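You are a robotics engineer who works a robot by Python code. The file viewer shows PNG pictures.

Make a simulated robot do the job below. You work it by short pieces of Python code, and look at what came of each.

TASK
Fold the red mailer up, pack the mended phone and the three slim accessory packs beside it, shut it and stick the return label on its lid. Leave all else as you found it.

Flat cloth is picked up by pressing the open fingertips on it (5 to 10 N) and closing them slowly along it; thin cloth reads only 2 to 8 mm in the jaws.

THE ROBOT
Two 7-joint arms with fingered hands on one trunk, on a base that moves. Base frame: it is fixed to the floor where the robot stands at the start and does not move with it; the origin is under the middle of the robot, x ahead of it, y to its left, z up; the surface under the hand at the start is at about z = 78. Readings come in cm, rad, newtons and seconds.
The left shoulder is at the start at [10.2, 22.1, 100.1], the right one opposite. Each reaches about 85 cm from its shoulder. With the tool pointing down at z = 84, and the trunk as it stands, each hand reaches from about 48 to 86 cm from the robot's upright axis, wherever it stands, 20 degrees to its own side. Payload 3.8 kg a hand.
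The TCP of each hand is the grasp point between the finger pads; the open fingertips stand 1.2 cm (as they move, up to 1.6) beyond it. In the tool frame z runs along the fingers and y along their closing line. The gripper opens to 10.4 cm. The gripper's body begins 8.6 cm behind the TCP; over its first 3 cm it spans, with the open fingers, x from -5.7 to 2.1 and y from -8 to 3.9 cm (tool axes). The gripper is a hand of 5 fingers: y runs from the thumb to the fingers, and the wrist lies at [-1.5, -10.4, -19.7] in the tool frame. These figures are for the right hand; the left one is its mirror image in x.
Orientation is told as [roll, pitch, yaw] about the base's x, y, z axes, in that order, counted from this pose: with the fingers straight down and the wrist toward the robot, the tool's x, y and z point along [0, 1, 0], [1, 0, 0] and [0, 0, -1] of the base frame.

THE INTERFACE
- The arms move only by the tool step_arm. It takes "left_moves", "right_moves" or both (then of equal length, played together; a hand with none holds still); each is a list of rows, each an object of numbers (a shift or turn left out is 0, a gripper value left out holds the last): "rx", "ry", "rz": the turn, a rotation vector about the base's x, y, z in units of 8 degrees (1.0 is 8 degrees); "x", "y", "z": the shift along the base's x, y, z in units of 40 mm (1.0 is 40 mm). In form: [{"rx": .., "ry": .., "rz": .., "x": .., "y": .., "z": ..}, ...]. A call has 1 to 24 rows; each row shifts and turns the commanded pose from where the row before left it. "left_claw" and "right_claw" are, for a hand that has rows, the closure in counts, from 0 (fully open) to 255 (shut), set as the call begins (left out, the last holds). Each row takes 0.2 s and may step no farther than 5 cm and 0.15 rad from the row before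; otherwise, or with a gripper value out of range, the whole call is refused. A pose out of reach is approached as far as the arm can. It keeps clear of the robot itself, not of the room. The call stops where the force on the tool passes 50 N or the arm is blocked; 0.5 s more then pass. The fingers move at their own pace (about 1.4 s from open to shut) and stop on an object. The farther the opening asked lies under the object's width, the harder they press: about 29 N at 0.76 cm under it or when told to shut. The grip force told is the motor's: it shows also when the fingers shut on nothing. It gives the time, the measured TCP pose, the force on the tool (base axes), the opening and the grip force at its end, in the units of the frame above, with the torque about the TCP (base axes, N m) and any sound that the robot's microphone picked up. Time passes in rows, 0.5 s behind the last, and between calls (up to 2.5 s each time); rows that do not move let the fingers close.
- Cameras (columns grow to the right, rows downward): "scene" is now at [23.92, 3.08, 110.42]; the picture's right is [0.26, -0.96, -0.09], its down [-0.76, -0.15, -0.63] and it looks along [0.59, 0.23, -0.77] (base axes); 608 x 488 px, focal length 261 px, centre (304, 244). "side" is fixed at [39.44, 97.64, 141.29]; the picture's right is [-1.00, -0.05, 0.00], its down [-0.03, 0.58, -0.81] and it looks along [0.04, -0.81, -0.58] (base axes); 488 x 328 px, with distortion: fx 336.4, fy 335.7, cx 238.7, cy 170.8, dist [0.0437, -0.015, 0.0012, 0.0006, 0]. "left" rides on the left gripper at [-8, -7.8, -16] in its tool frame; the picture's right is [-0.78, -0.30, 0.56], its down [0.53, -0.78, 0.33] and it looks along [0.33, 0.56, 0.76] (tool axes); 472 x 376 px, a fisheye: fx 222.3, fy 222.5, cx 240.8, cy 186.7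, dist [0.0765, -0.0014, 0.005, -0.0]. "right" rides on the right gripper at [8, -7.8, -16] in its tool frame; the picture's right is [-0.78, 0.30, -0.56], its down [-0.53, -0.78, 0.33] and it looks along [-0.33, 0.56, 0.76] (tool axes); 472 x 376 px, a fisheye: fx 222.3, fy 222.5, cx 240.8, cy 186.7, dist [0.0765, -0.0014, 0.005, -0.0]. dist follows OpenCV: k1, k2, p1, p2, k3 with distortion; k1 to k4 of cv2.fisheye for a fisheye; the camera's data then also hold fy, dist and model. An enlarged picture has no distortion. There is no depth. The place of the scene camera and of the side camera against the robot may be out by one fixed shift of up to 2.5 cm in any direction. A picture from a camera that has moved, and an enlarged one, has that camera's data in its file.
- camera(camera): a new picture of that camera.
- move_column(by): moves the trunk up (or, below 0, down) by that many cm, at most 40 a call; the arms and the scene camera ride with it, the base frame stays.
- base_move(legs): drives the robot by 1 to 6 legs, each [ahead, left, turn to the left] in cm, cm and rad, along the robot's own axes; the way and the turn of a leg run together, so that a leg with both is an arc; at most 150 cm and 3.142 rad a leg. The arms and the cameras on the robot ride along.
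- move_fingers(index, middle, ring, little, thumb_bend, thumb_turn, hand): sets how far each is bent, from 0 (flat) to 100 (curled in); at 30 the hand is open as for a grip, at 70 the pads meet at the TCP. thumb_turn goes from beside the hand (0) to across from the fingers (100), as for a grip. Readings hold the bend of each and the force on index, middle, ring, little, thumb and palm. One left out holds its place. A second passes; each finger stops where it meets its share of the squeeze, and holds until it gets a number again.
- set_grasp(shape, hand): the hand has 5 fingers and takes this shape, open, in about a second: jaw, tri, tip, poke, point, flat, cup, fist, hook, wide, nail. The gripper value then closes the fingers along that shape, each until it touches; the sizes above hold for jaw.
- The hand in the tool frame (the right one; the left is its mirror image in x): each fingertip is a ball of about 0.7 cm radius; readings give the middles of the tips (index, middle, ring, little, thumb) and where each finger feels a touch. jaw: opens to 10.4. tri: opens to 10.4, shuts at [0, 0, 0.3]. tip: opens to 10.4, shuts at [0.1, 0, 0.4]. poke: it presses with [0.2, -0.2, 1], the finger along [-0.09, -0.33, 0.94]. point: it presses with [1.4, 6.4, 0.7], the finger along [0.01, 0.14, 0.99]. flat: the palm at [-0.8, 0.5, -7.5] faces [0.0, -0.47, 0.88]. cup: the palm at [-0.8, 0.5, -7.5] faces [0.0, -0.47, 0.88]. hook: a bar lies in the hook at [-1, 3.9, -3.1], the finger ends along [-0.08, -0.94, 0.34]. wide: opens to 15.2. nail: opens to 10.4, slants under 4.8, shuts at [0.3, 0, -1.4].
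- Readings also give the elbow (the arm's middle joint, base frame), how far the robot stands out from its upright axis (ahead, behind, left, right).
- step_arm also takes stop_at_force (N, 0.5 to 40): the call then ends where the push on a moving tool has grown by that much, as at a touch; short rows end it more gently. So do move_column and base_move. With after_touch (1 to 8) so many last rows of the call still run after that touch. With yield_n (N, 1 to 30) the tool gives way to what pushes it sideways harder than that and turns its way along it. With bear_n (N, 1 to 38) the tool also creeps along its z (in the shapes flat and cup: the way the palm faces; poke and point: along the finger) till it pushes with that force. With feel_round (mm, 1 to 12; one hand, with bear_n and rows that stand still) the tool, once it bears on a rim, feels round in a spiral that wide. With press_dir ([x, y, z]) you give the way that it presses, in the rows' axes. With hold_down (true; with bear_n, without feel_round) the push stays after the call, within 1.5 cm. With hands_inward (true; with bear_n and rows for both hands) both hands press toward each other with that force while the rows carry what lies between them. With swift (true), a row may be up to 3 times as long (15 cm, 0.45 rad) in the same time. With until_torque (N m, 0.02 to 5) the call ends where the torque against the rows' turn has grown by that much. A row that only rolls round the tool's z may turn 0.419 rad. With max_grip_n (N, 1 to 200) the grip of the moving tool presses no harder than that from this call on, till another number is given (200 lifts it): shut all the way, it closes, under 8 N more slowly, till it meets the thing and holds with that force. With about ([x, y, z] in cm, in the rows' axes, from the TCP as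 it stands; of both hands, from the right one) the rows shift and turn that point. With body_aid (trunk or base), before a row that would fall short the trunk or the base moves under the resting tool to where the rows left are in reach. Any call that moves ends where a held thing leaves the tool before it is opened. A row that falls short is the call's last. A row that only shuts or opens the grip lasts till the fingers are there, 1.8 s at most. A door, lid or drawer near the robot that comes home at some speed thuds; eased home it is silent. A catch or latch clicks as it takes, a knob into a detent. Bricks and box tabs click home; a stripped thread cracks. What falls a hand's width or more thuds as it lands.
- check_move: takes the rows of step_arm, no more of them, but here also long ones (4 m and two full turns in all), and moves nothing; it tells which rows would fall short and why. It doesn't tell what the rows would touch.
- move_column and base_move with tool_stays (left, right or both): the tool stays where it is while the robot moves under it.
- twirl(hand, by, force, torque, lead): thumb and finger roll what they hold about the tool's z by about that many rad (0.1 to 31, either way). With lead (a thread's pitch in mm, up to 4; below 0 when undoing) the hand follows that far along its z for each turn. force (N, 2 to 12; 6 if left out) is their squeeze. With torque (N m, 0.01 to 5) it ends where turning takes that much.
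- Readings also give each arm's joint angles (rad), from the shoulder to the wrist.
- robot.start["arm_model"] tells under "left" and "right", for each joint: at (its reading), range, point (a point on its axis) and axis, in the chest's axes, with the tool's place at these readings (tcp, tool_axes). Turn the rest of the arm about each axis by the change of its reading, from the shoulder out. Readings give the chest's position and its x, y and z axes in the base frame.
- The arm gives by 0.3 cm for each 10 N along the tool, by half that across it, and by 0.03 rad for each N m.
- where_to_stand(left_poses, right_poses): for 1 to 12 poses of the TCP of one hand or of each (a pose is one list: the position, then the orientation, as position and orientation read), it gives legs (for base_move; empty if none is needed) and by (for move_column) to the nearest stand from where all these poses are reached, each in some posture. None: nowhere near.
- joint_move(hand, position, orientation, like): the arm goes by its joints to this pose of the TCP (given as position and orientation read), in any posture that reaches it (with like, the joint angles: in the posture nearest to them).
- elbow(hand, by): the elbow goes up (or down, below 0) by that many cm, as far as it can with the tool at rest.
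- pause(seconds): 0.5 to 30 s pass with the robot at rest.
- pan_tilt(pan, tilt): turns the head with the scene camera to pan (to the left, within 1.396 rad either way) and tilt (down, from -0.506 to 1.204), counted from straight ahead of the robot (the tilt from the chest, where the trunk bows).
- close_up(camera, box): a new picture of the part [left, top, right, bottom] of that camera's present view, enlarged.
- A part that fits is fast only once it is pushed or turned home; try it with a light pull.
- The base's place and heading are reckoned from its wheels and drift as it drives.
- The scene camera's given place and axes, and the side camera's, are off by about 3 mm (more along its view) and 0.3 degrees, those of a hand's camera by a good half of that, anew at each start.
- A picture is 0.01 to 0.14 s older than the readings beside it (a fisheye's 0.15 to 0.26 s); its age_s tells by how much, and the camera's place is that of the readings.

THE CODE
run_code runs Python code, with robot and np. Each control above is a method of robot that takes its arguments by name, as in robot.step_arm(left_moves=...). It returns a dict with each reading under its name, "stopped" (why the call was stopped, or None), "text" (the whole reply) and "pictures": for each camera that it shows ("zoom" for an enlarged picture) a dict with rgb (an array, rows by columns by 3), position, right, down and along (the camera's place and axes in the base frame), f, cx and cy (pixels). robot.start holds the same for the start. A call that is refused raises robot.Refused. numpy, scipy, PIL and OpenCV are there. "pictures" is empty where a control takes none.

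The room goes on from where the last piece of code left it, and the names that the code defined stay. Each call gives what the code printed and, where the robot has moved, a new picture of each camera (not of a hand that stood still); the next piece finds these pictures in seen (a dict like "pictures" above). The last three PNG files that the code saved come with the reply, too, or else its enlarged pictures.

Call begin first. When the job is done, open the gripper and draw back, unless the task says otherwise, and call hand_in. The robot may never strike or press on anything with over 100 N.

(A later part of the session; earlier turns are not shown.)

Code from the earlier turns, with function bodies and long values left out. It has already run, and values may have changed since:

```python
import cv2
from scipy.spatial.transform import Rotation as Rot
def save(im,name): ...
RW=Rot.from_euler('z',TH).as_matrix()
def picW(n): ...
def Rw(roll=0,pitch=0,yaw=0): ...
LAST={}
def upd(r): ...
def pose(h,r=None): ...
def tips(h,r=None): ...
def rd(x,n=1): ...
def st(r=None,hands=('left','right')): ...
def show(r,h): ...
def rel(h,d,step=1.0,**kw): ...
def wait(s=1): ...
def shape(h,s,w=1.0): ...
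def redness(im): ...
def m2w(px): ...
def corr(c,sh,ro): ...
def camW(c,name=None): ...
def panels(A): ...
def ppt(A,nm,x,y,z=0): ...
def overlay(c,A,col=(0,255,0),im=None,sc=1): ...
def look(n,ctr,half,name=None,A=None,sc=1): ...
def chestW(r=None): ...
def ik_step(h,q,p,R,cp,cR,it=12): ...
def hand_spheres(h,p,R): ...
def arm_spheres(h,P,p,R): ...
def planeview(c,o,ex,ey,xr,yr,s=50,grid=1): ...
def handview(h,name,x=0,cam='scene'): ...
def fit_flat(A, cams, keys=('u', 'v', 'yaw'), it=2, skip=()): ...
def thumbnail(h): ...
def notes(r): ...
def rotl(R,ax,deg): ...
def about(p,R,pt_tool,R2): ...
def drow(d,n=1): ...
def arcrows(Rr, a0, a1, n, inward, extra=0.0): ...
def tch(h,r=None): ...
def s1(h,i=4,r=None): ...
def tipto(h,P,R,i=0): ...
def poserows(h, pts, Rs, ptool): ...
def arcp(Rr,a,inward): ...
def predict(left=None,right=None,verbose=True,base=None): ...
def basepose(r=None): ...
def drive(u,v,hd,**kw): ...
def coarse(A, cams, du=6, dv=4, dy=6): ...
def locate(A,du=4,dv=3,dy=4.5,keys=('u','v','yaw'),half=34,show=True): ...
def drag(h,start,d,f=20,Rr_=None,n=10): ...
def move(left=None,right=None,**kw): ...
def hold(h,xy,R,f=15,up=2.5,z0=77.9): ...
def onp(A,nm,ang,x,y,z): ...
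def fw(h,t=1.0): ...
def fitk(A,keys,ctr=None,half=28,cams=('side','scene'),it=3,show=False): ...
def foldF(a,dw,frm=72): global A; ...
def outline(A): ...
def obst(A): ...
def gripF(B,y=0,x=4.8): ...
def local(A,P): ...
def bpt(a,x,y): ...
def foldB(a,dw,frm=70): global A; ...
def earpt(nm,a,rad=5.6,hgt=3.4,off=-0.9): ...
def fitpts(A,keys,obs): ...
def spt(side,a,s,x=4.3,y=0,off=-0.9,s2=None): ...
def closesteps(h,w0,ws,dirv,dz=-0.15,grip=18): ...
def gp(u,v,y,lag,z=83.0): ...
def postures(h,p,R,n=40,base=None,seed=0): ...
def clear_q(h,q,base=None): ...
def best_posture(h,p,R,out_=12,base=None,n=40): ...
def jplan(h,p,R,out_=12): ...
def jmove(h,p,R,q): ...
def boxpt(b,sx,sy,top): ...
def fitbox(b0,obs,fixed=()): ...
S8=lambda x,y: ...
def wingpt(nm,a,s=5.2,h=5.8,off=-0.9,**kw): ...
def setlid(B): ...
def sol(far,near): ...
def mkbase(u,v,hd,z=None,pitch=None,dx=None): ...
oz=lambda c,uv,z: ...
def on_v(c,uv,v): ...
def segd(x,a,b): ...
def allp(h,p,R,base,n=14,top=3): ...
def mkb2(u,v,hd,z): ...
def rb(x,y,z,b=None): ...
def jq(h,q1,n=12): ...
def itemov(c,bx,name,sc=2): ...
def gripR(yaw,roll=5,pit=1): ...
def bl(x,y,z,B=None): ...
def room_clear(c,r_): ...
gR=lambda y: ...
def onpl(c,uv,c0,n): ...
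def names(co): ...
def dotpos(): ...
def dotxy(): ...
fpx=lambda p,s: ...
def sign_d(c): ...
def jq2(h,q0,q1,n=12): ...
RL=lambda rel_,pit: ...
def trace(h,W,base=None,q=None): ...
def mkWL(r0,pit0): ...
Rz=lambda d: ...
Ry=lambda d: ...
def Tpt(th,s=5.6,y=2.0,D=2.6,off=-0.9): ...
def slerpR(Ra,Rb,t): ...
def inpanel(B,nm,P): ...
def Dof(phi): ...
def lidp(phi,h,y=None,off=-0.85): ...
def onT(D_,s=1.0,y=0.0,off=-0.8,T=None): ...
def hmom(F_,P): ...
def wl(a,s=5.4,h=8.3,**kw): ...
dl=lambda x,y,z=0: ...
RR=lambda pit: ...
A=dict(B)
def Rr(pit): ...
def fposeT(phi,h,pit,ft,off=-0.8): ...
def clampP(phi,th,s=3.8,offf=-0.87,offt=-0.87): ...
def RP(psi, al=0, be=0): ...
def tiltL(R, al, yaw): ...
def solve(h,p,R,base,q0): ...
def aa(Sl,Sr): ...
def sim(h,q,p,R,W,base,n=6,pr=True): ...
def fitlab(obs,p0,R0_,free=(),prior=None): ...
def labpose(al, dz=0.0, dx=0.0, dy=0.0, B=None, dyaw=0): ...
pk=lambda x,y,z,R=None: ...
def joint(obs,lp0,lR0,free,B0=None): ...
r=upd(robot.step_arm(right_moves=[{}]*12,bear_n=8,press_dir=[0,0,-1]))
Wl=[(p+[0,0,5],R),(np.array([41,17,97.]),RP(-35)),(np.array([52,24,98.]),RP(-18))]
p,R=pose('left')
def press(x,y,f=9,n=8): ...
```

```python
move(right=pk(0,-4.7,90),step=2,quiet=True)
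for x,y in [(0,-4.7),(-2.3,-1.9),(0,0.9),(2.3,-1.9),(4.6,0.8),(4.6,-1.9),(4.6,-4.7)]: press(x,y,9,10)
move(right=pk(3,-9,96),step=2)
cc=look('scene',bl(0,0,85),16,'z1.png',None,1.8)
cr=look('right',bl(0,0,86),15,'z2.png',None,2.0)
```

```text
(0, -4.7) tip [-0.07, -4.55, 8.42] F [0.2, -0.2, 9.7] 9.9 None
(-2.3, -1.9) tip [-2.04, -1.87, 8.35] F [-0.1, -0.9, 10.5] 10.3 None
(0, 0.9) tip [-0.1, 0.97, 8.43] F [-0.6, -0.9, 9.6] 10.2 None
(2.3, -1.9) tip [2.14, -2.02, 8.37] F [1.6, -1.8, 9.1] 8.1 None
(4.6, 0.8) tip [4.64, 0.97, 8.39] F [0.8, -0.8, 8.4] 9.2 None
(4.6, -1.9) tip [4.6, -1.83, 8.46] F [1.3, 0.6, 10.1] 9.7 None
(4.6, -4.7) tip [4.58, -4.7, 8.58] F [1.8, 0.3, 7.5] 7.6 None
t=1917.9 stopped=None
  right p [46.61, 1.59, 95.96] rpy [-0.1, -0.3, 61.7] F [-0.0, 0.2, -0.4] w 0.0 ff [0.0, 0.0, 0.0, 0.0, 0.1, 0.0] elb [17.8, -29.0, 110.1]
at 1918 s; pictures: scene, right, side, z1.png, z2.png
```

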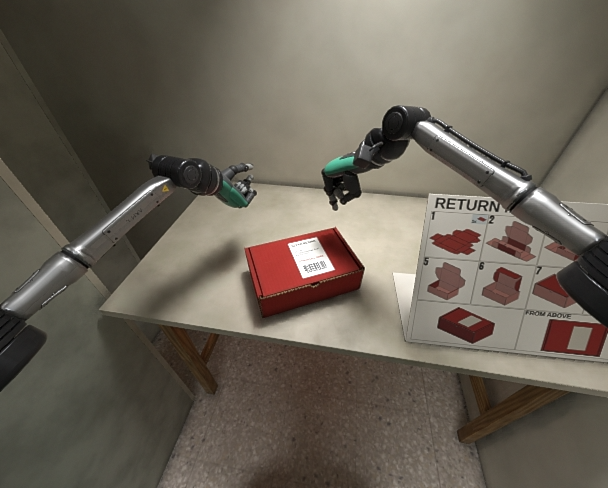

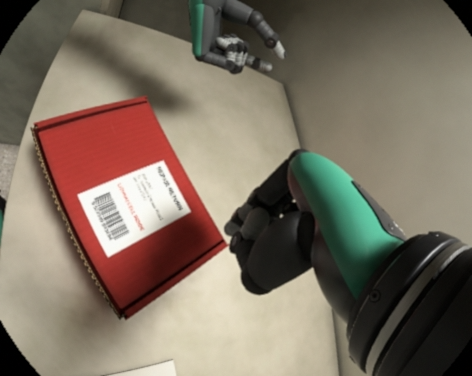

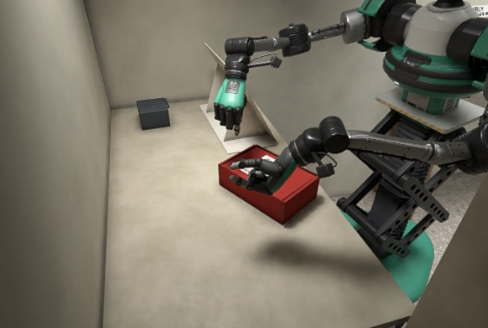

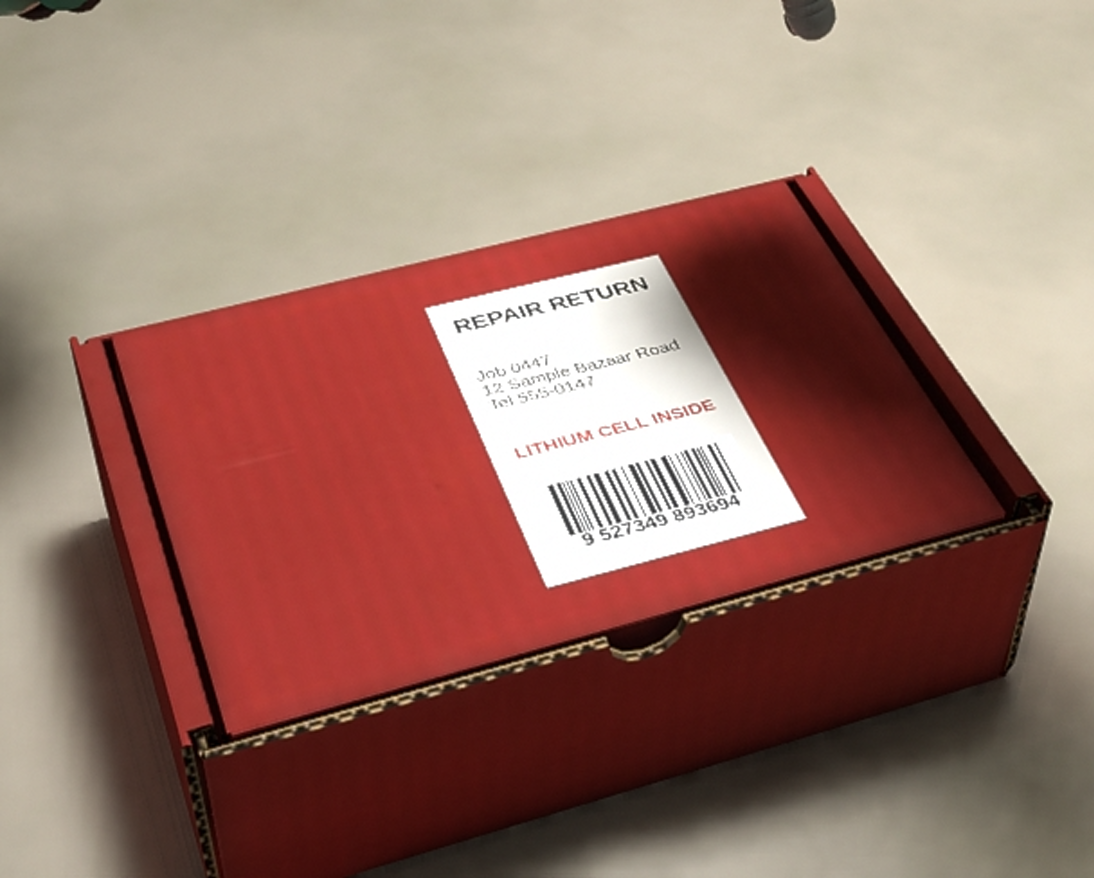

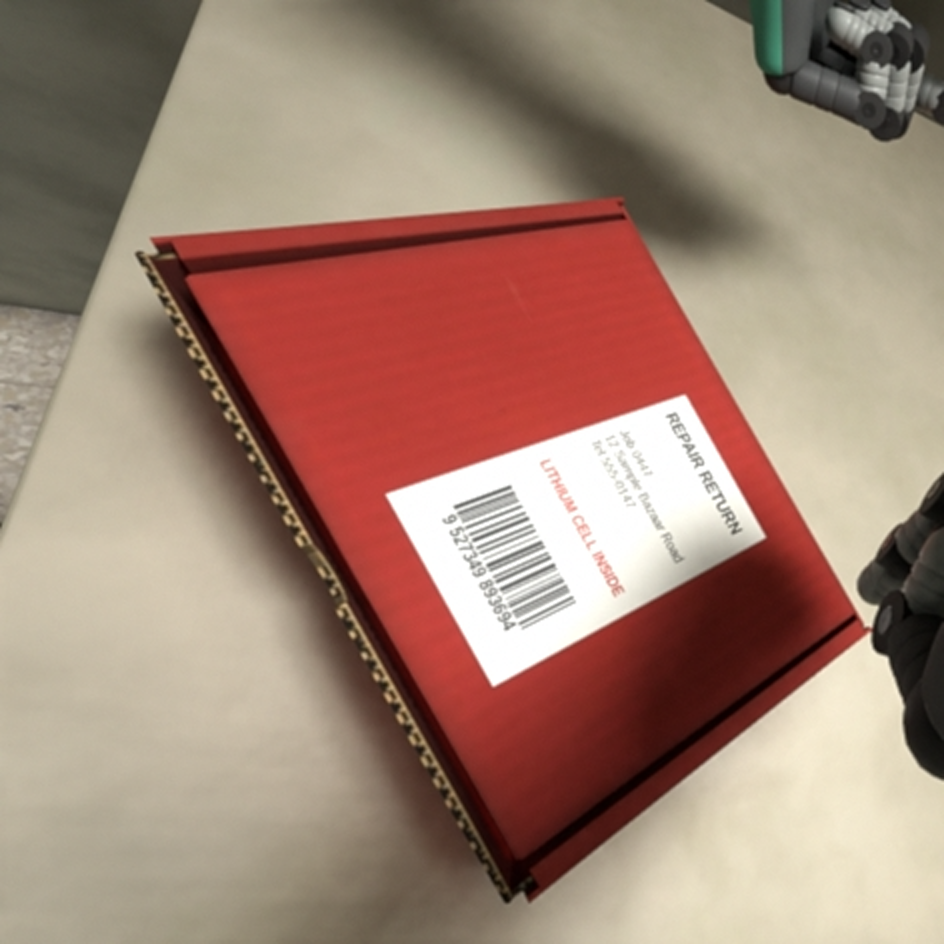

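```python
Hr=cv2.getPerspectiveTransform(np.float32([(627,220),(186,277),(520,863),(853,616)]),np.float32([(7.85,10.9),(-7.3,10.9),(-7.3,-10.9),(7.85,-10.9)]))
l0=cv2.perspectiveTransform(np.float32([[(686,395),(766,538),(494,686),(386,493)]]),Hr)[0]; print(l0,l0.mean(0))
RT=Rw(0,-24,A['yaw']+5)
Wt=[pk(0,-3,94,RT),pk(-1,-1.9,88.3,RT)]
res,dm=predict(right=Wt+[pk(-1,-1.9,86.7,RT)])
move(right=Wt,step=1.5); move(right=pk(-1,-1.9,87.0,RT),step=0.5)
r=upd(robot.step_arm(right_moves=[{}]*8,bear_n=5,press_dir=[0,0,-1])); st(r,('right',)); print(tch('right'))
c_a=look('scene',bl(0,0,85),16)
for k in range(4):
    r=upd(robot.step_arm(right_moves=drow(dl(0.2,0,0),2)+[{}]*2,bear_n=5,press_dir=[0,0,-1]))
    print(rd(local(A,tips('right')[0]),2),'F',rd(Rot.from_euler('z',-A['yaw'],degrees=True).as_matrix()@RW.T@r['right_ft_force']))
rel('right',[0,0,2],0.6)
move(right=[pk(0,-3,94,RT),pk(3,-9,96)],step=2)
cc=look('scene',bl(0,0,85),16,'z1.png',None,1.8)
cr=look('right',bl(0,0,86),15,'z2.png',None,2.0)
```

```text
[[ 5.992924   1.905659 ]
 [ 5.923154  -5.616958 ]
 [-5.593915  -5.494253 ]
 [-5.54518    2.0500255]] [ 0.19424593 -1.7888817 ]
 pred right err 0.000 q [0.98, 0.62, -1.17, 1.77, 0.24, -0.8, 0.9] elb [11.7, -35.3, 100.7] {'sign': 6.0, 'lid': 6.1}
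 pred arm-arm 15.6
t=1920.4 stopped=None
  right p [39.6, 5.5, 88.77] rpy [0.2, -23.5, 34.6] F [0.0, 0.0, 0.2] w 0.0 ff [0.0, 0.0, 0.0, 0.0, 0.0, 0.0] elb [12.2, -35.4, 101.6]
t=1921.5 stopped=None
  right p [39.48, 5.74, 87.38] rpy [-0.0, -24.0, 34.8] F [0.7, -0.5, -0.1] w 0.0 ff [0.1, 0.1, 0.0, 0.0, 0.1, 0.1] elb [11.9, -35.3, 101.0]
t=1923.3 stopped=None
  right p [39.39, 5.75, 86.56] rpy [0.2, -24.2, 34.6] F [0.4, -1.2, 3.1] w 0.0 ff [4.4, 0.0, 0.0, 0.0, 0.0, 0.0] elb [11.5, -35.0, 100.6]
[(0, [0.3, 0.27, 1.1])]
[-0.79, -1.83, 8.19] F [-2.5, -0.9, 4.5]
[-0.64, -1.77, 8.13] F [2.0, 0.0, 6.0]
[-1.13, -1.7, 8.1] F [0.1, 1.3, 5.6]
[-1.09, -1.72, 8.18] F [-0.9, 0.1, 4.2]
t=1929.8 stopped=None
  right p [40.36, 6.15, 88.45] rpy [0.1, -24.0, 34.7] F [-0.2, 0.7, -0.3] w 0.0 ff [0.0, 0.0, 0.0, 0.0, 0.1, 0.0] elb [12.2, -34.8, 100.9]
t=1932.2 stopped=None
  right p [46.43, 1.55, 96.19] rpy [0.0, 0.1, 61.8] F [0.0, 0.0, -0.8] w 0.0 ff [0.1, 0.1, 0.0, 0.0, 0.0, 0.0] elb [18.0, -29.1, 111.0]
at 1932 s; pictures: scene, side, z1.png, z2.png
```

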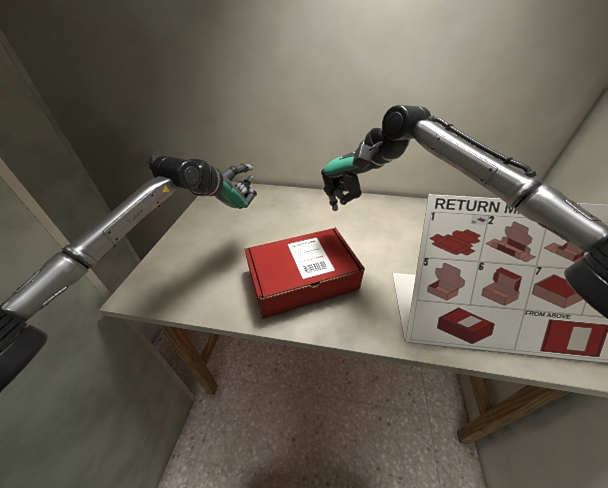

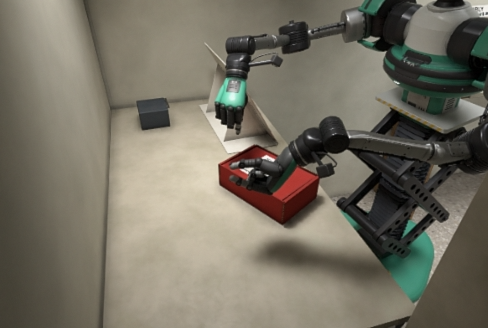

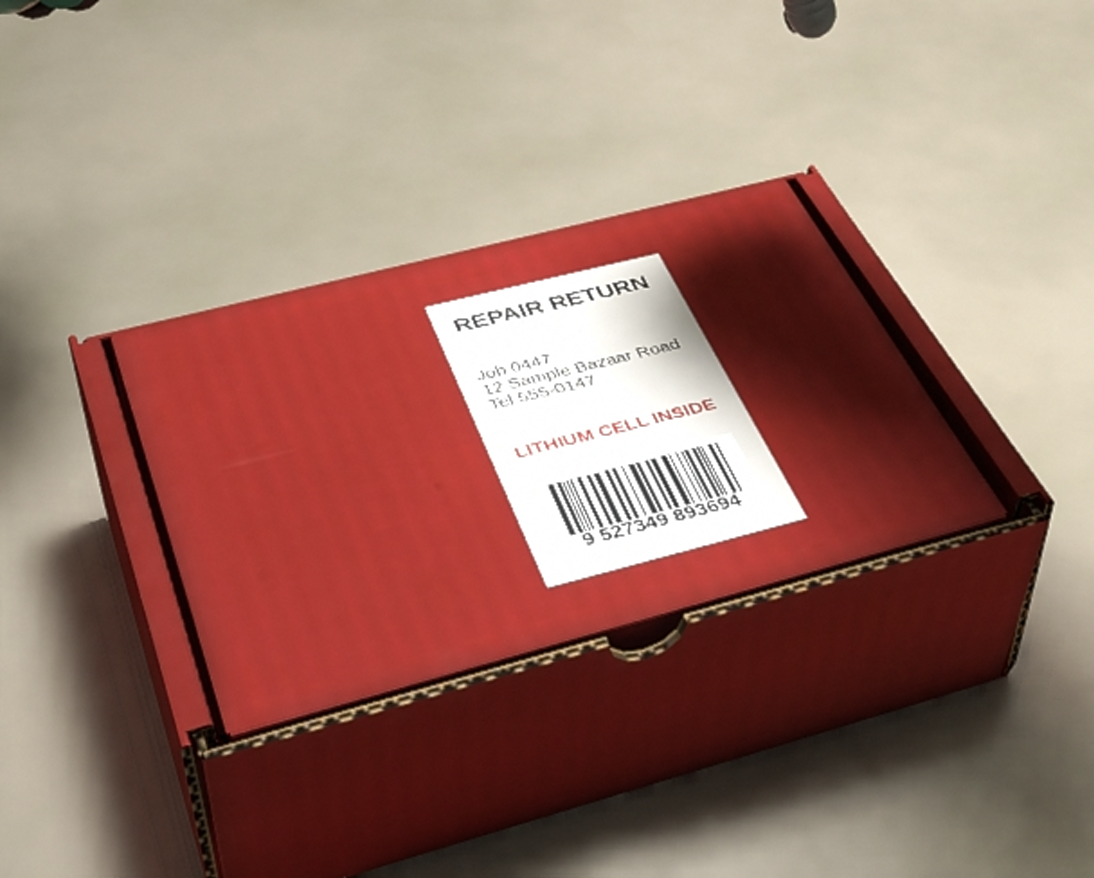

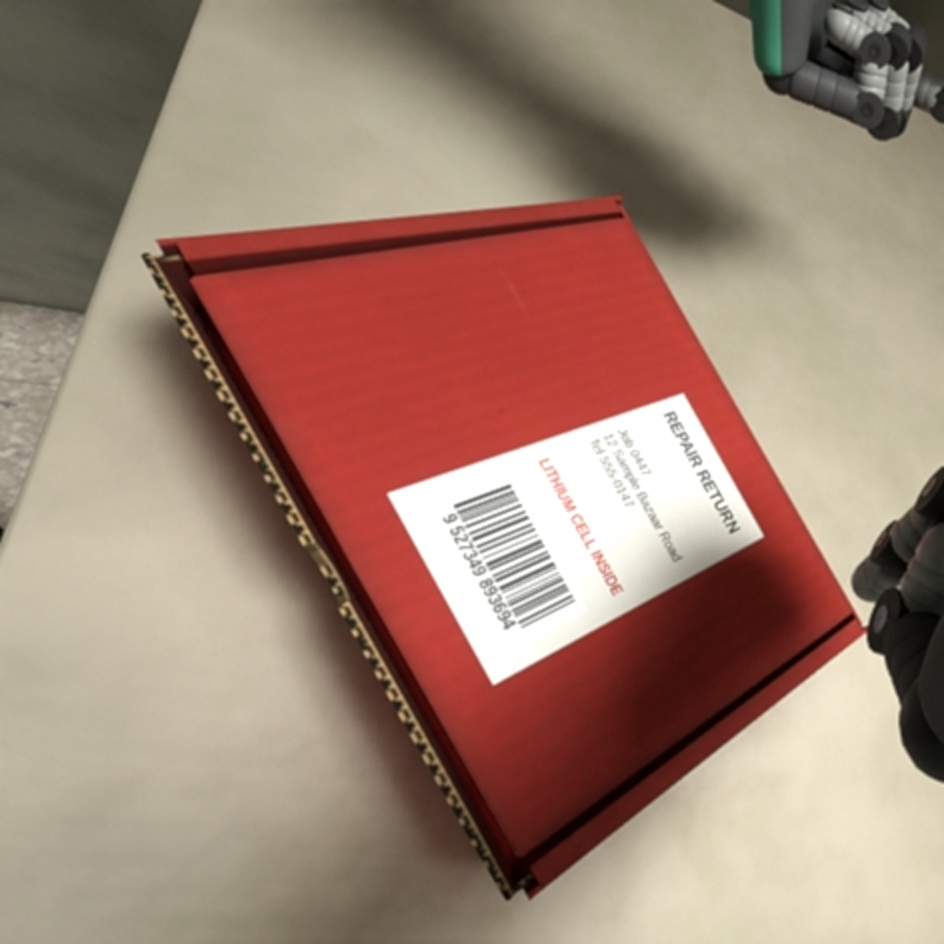

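```python
move(right=[pk(0,-3,94,RT),pk(0,-2.6,88.3,RT)],step=1.5); move(right=pk(0,-2.6,86.9,RT),step=0.5)
r=upd(robot.step_arm(right_moves=[{}]*8,bear_n=6,press_dir=[0,0,-1])); st(r,('right',)); print(tch('right'))
for k in range(4):
    r=upd(robot.step_arm(right_moves=drow(dl(0,0.4,0),3),bear_n=6,press_dir=[0,0,-1]))
    print(rd(local(A,tips('right')[0]),2),'F',rd(Rot.from_euler('z',-A['yaw'],degrees=True).as_matrix()@RW.T@r['right_ft_force']))
rel('right',[0,0,2],0.6)
move(right=[pk(0,-3,94,RT),pk(3,-9,96)],step=2)
cc=look('scene',bl(0,0,85),16,'z1.png',None,1.8)
cr=look('right',bl(0,0,86),15,'z2.png',None,2.0)
```

```text
t=1934.6 stopped=None
  right p [40.6, 5.43, 88.38] rpy [-0.1, -24.2, 34.7] F [0.1, 0.4, -0.4] w 0.0 ff [0.0, 0.0, 0.1, 0.0, 0.1, 0.1] elb [12.2, -35.5, 101.7]
t=1935.6 stopped=None
  right p [40.73, 5.4, 87.19] rpy [0.2, -23.8, 34.7] F [0.7, -0.4, -0.1] w 0.0 ff [0.1, 0.0, 0.1, 0.0, 0.1, 0.0] elb [12.4, -35.5, 101.7]
t=1937.3 stopped=None
  right p [40.56, 5.48, 86.71] rpy [0.2, -24.1, 34.6] F [-1.8, -1.4, 6.0] w 0.0 ff [6.3, 0.0, 0.0, 0.0, 0.0, 0.1] elb [12.1, -35.0, 101.0]
[(0, [0.45, 0.3, 1.07])]
[-0.05, -2.44, 8.2] F [-0.5, -2.0, 6.0]
[0.13, -1.85, 8.14] F [0.0, -1.7, 5.2]
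[-0.01, -1.48, 8.18] F [0.1, -2.3, 5.4]
[-0.04, -1.25, 8.17] F [0.5, -2.2, 6.2]
t=1942.7 stopped=None
  right p [39.99, 6.61, 88.23] rpy [0.2, -23.8, 34.5] F [0.0, 0.1, 0.8] w 0.0 ff [0.0, 0.0, 0.0, 0.0, 0.0, 0.0] elb [12.5, -34.3, 101.3]
t=1945.2 stopped=None
  right p [46.59, 1.68, 96.42] rpy [-0.1, 0.2, 61.7] F [-0.1, 0.0, -0.6] w 0.0 ff [0.0, 0.0, 0.1, 0.0, 0.1, 0.0] elb [18.1, -29.4, 111.4]
at 1945 s; pictures: scene, side, z1.png, z2.png
```

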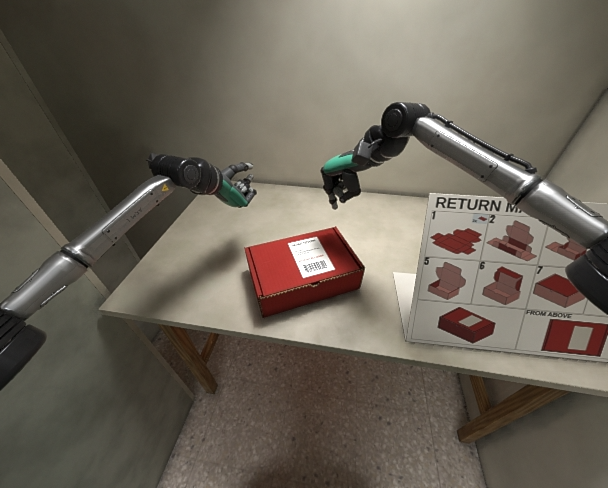

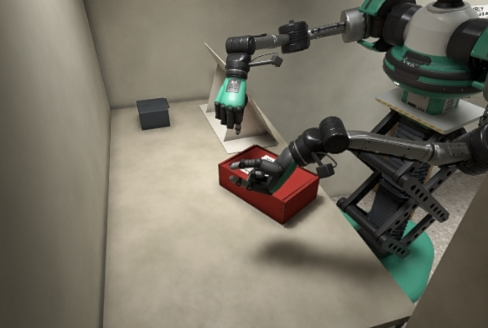

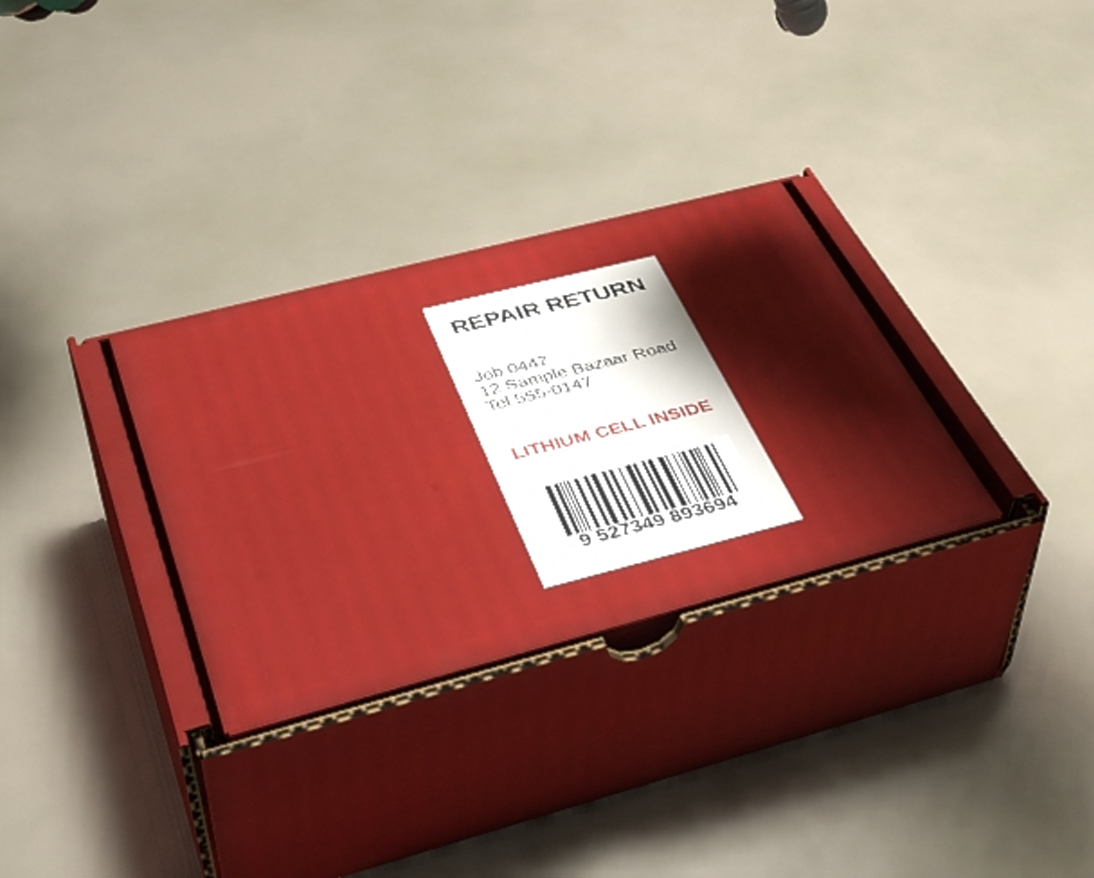

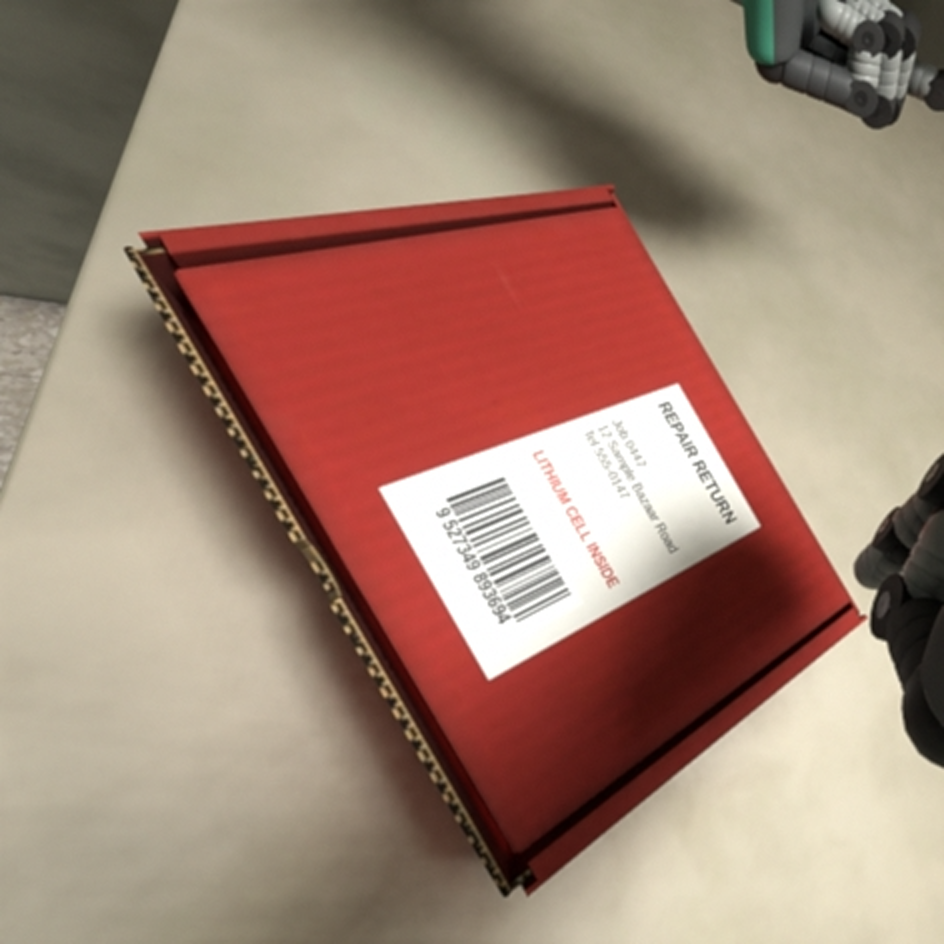

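```python
for y in (-4.5,-1.8,0.9):
    move(right=pk(4.7,y,89),step=2,quiet=True); move(right=pk(4.7,y,87.1),step=0.6,quiet=True)
    r=upd(robot.step_arm(right_moves=[{}]*5+drow(dl(-9.2,0,-0.3),17)+[{}]*2,bear_n=7,press_dir=[0,0,-1])); notes(r)
    print(rd(local(A,tips('right')[0]),2),'F',rd(RW.T@r['right_ft_force']),r['stopped'])
    rel('right',[0,0,2.2],0.7,quiet=True)
move(right=pk(0,-7,99),step=2)
cc=look('scene',bl(0,0,85),16,'z1.png',None,1.8)
cr=look('right',bl(0,0,86),15,'z2.png',None,2.0)
```

```text
[-4.92, -4.76, 8.23] F [1.3, 2.2, 8.0] None
[-3.94, -2.13, 8.21] F [2.6, 1.7, 5.4] None
[-3.96, 0.68, 8.25] F [-0.4, 1.5, 5.6] None
t=1974.2 stopped=None
  right p [43.04, 1.64, 99.38] rpy [0.2, 0.2, 61.7] F [-1.0, 0.1, 0.6] w 0.0 ff [0.1, 0.0, 0.0, 0.0, 0.1, 0.0] elb [17.5, -31.1, 110.2]
at 1974 s; pictures: scene, right, side, z1.png, z2.png
```

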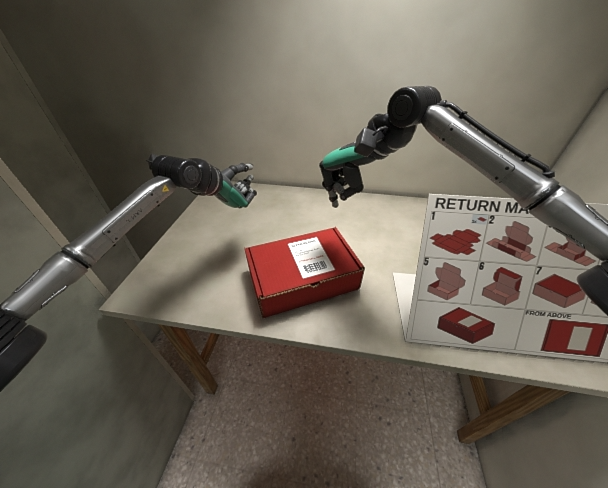

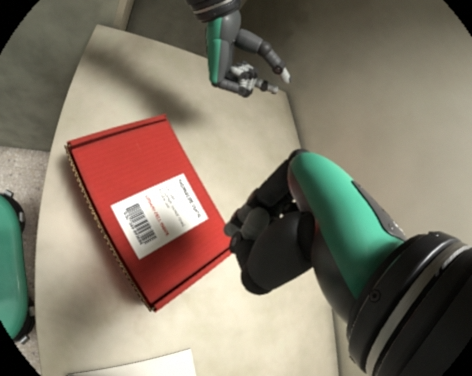

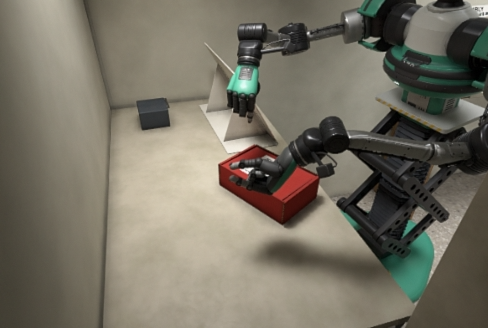

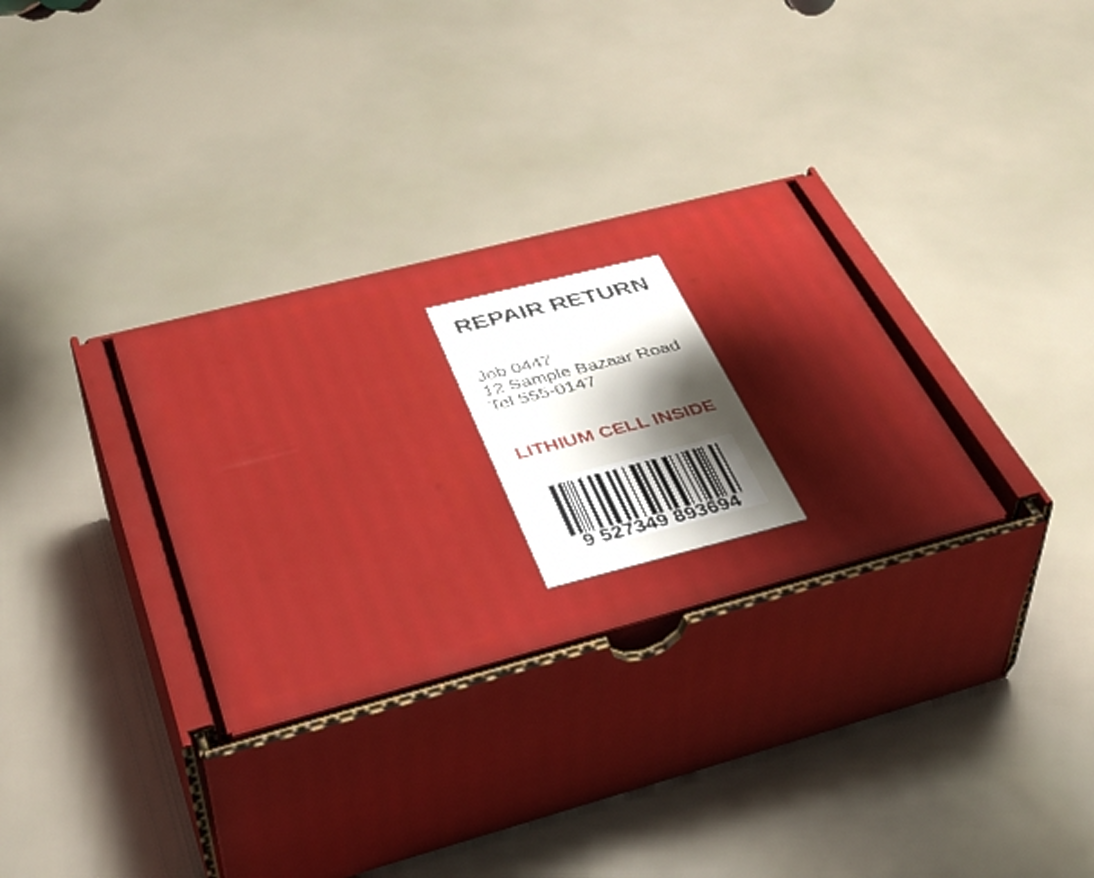

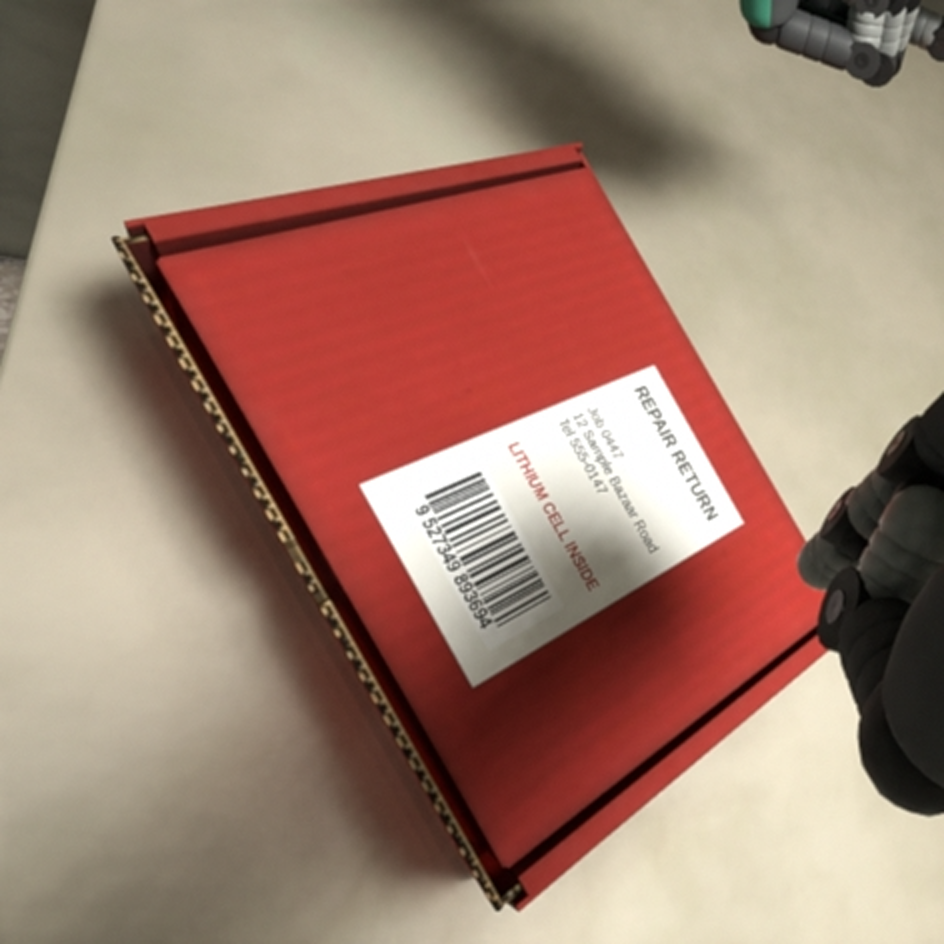

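```python
move(left=(pose('left')[0]+[0,0,6],pose('left')[1]),right=(pose('right')[0]+[-2,2,5],pose('right')[1]),step=2)
drive(-32,-5,10.2)
shape('right','jaw',1.0); shape('left','jaw',1.0)
upd(robot.step_arm(left_moves=[{}]*6,right_moves=[{}]*6,left_claw=0,right_claw=0,max_grip_n=200))
wait(30); st()
s0=robot.start['pictures']['side']['rgb']; s1=picW('side')['rgb']
im=np.vstack([s0,s1]); save(cv2.resize(im,None,fx=1.6,fy=1.6,interpolation=cv2.INTER_CUBIC),'z1.png')
cs=look('side',bl(0,0,84),19,'z2.png',None,2.0)
cc=look('scene',bl(0,0,84),18,'z3.png',None,1.6)
```

```text
t=1975.3 stopped=None
  left p [53.08, 24.07, 103.87] rpy [-104.6, 89.5, 55.6] F [-0.5, -0.0, 0.6] w 1.46 ff [0.1, 0.0, 0.1, 0.1, 0.1, 0.0] elb [2.9, 36.5, 105.6]
  right p [41.05, 3.81, 104.39] rpy [0.0, 0.3, 61.7] F [0.2, -0.4, 0.2] w 0.0 ff [0.0, 0.0, 0.0, 0.0, 0.1, 0.1] elb [18.2, -29.9, 112.5]
t=1977.2 stopped=None
  left p [39.94, 22.08, 103.9] rpy [-108.1, 89.5, 51.8] F [-0.2, 0.2, 0.2] w 1.46 ff [0.0, 0.0, 0.1, 0.0, 0.0, 0.1] elb [-10.3, 34.5, 105.6]
  right p [27.67, 1.77, 104.28] rpy [0.1, 0.3, 61.4] F [0.3, 0.1, 0.2] w 0.0 ff [0.1, 0.0, 0.0, 0.0, 0.0, 0.0] elb [4.6, -32.1, 112.5]
base [-32.4, -5.4, 10.1]
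t=2012.3 stopped=None
  left p [39.92, 22.08, 103.94] rpy [-110.6, 89.5, 49.1] F [0.9, 0.0, -0.3] w 9.88 ff [0.0, 0.1, 0.0, 0.0, 0.0, 0.2] elb [-10.3, 34.5, 105.6]
  right p [27.66, 1.76, 104.31] rpy [0.1, 0.3, 61.4] F [0.4, 0.4, -0.2] w 10.37 ff [0.0, 0.0, 0.1, 0.0, 0.0, 0.1] elb [4.6, -32.1, 112.5]
at 2012 s; pictures: scene, right, left, side, z1.png, z2.png, z3.png
```

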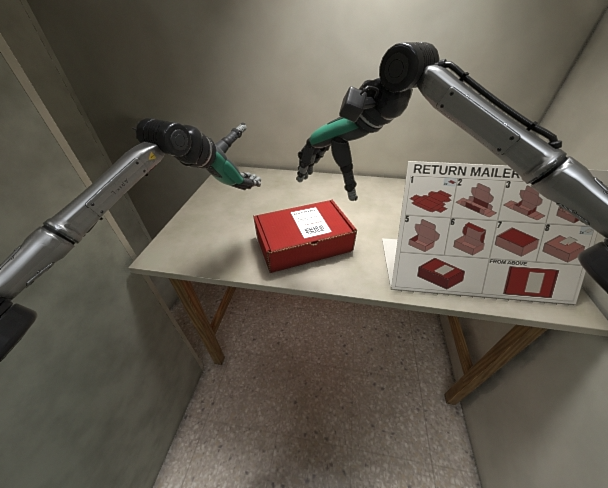

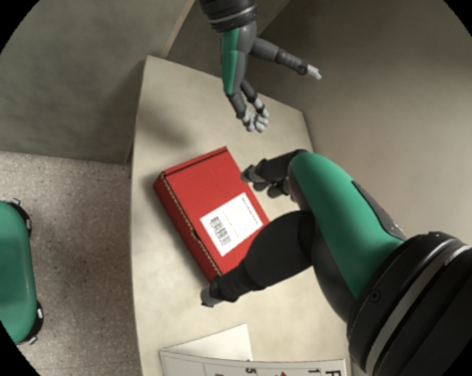

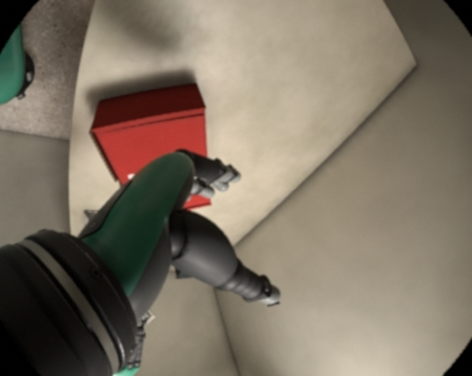

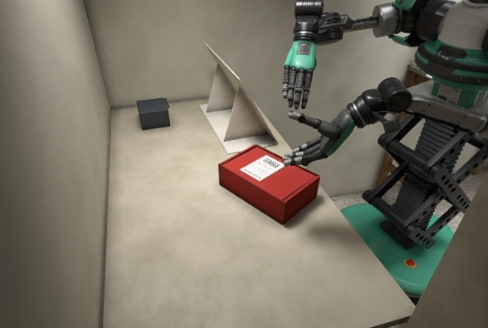

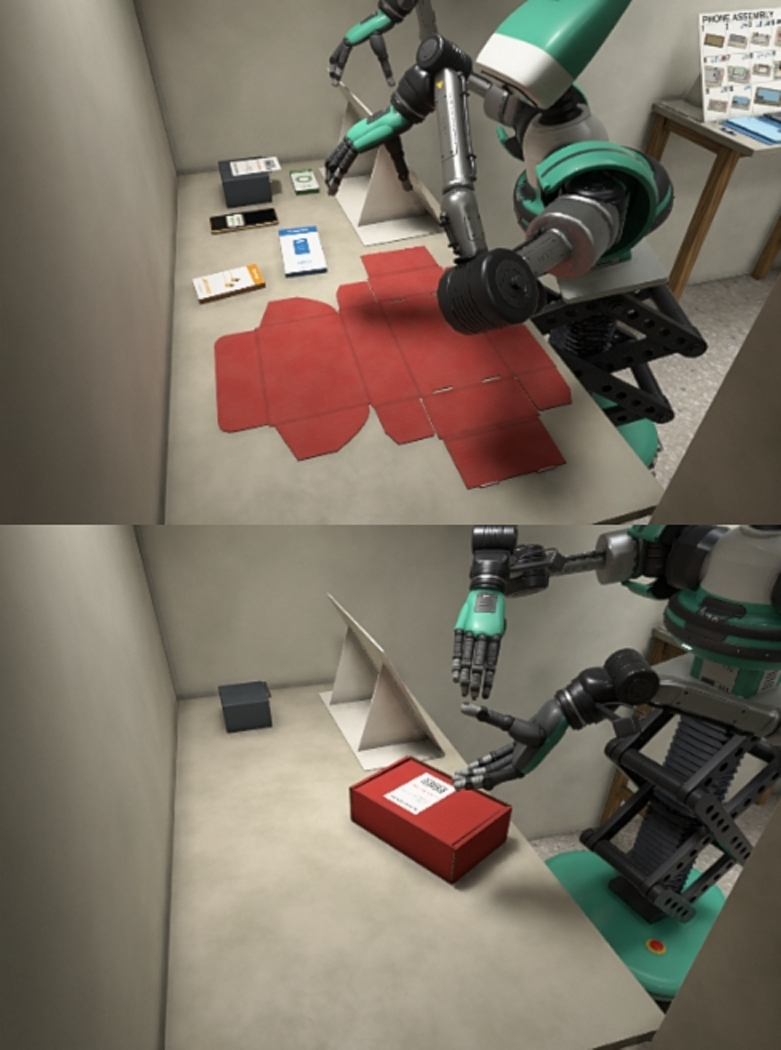

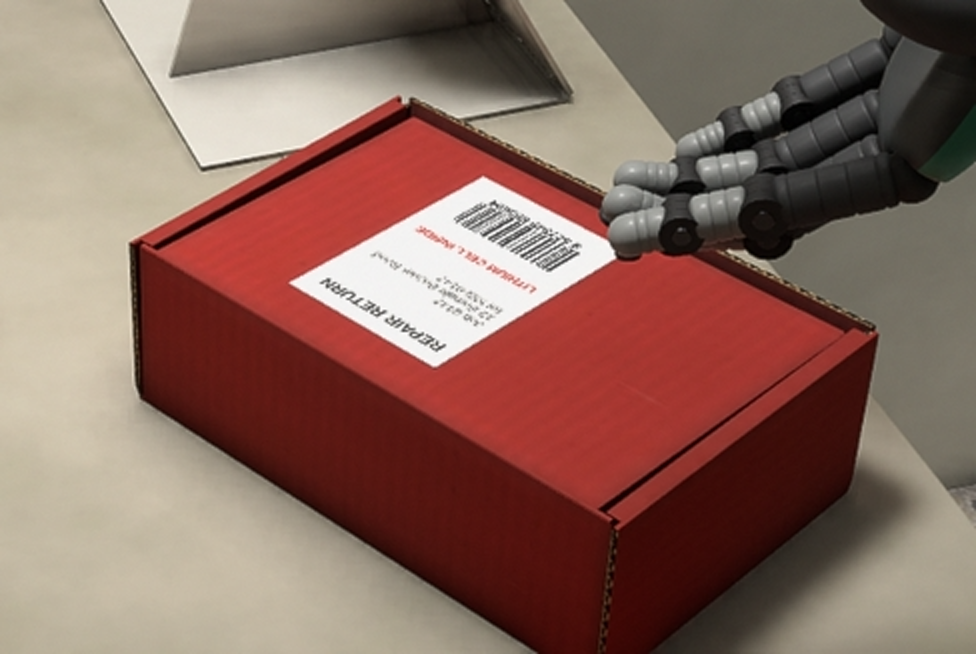

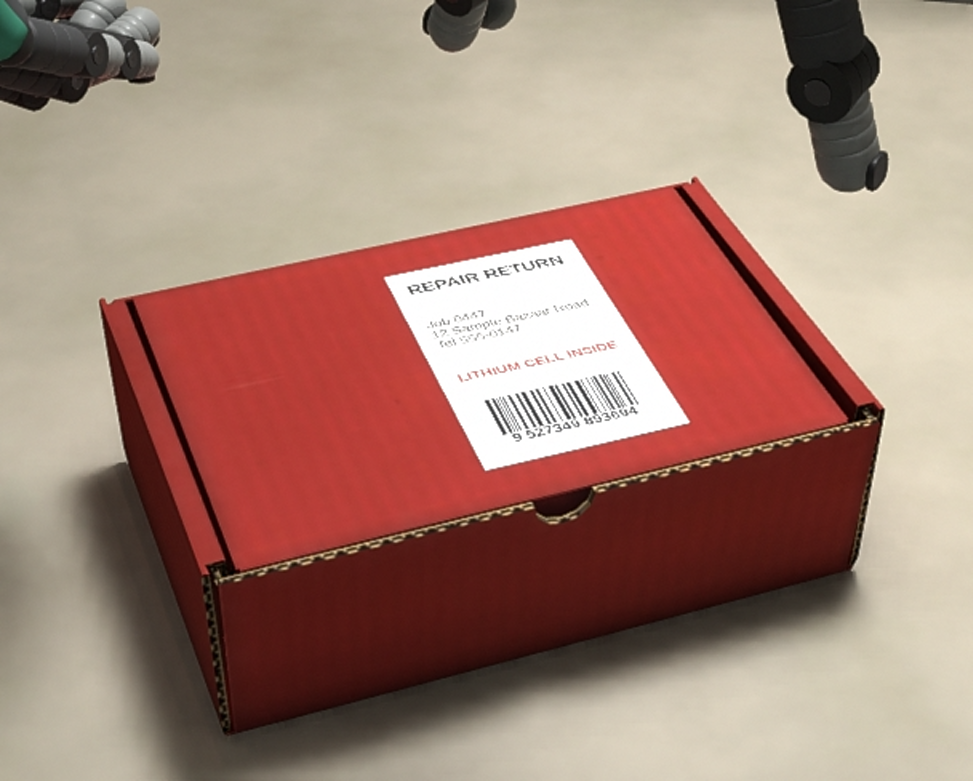

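```python
r=upd(robot.move_column(by=9)); notes(r); wait(3); st()
cs=look('side',bl(0,0,84),22,'z1.png',None,1.8)
```

```text
t=2017.0 stopped=None
  left p [39.8, 21.93, 112.96] rpy [-111.8, 89.6, 47.7] F [0.6, -0.1, 0.2] w 9.88 ff [0.1, 0.1, 0.1, 0.1, 0.0, 0.0] elb [-11.2, 33.3, 117.2]
  right p [27.59, 1.81, 113.24] rpy [-0.1, 0.2, 61.5] F [0.0, 0.4, -0.2] w 10.37 ff [0.0, 0.0, 0.0, 0.0, 0.0, 0.0] elb [1.9, -27.9, 118.2]
at 2017 s; pictures: scene, right, left, side, z1.png
```

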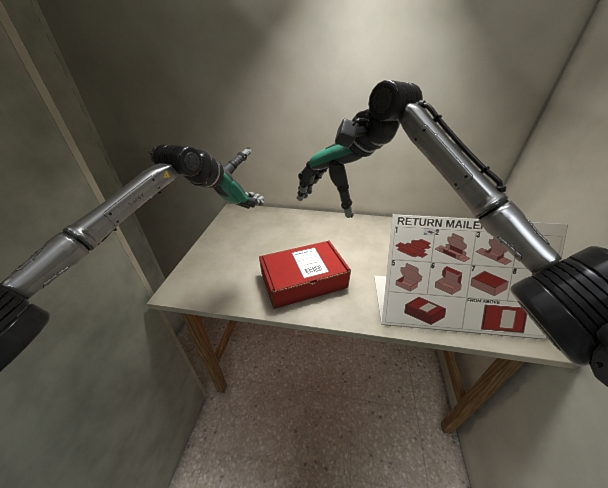

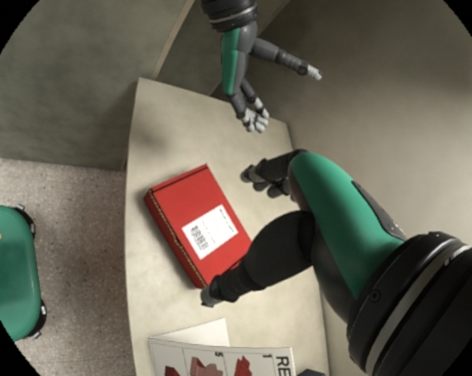

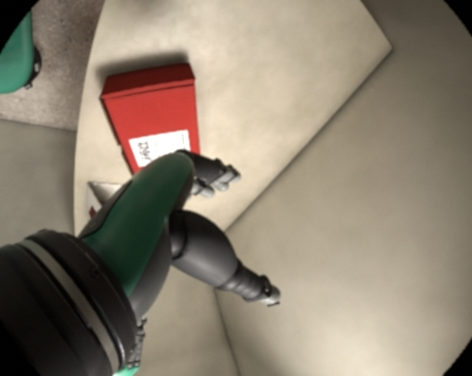

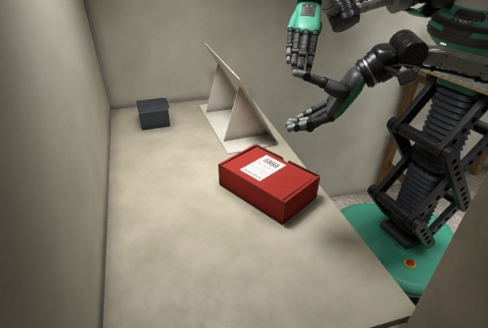

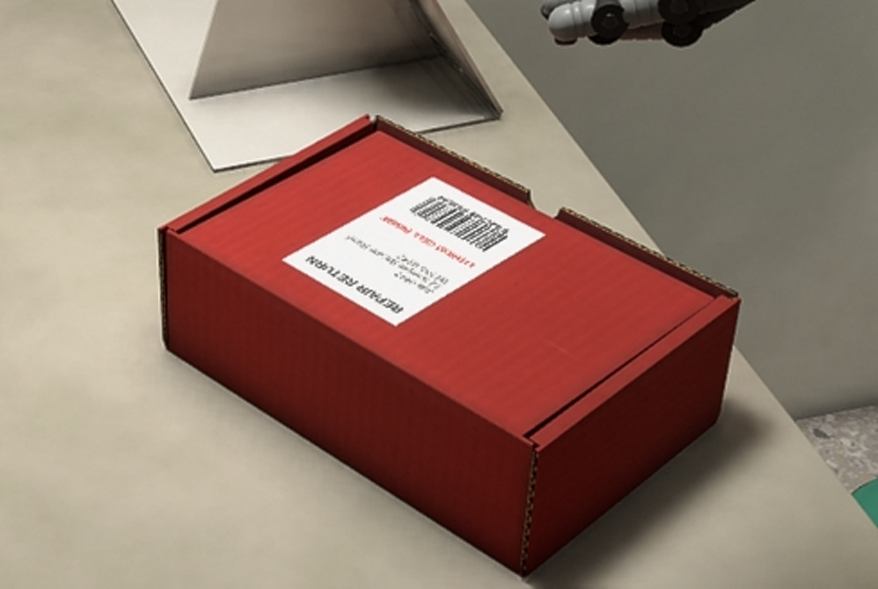

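Request:
hand_in()

```text
Handed in.
```

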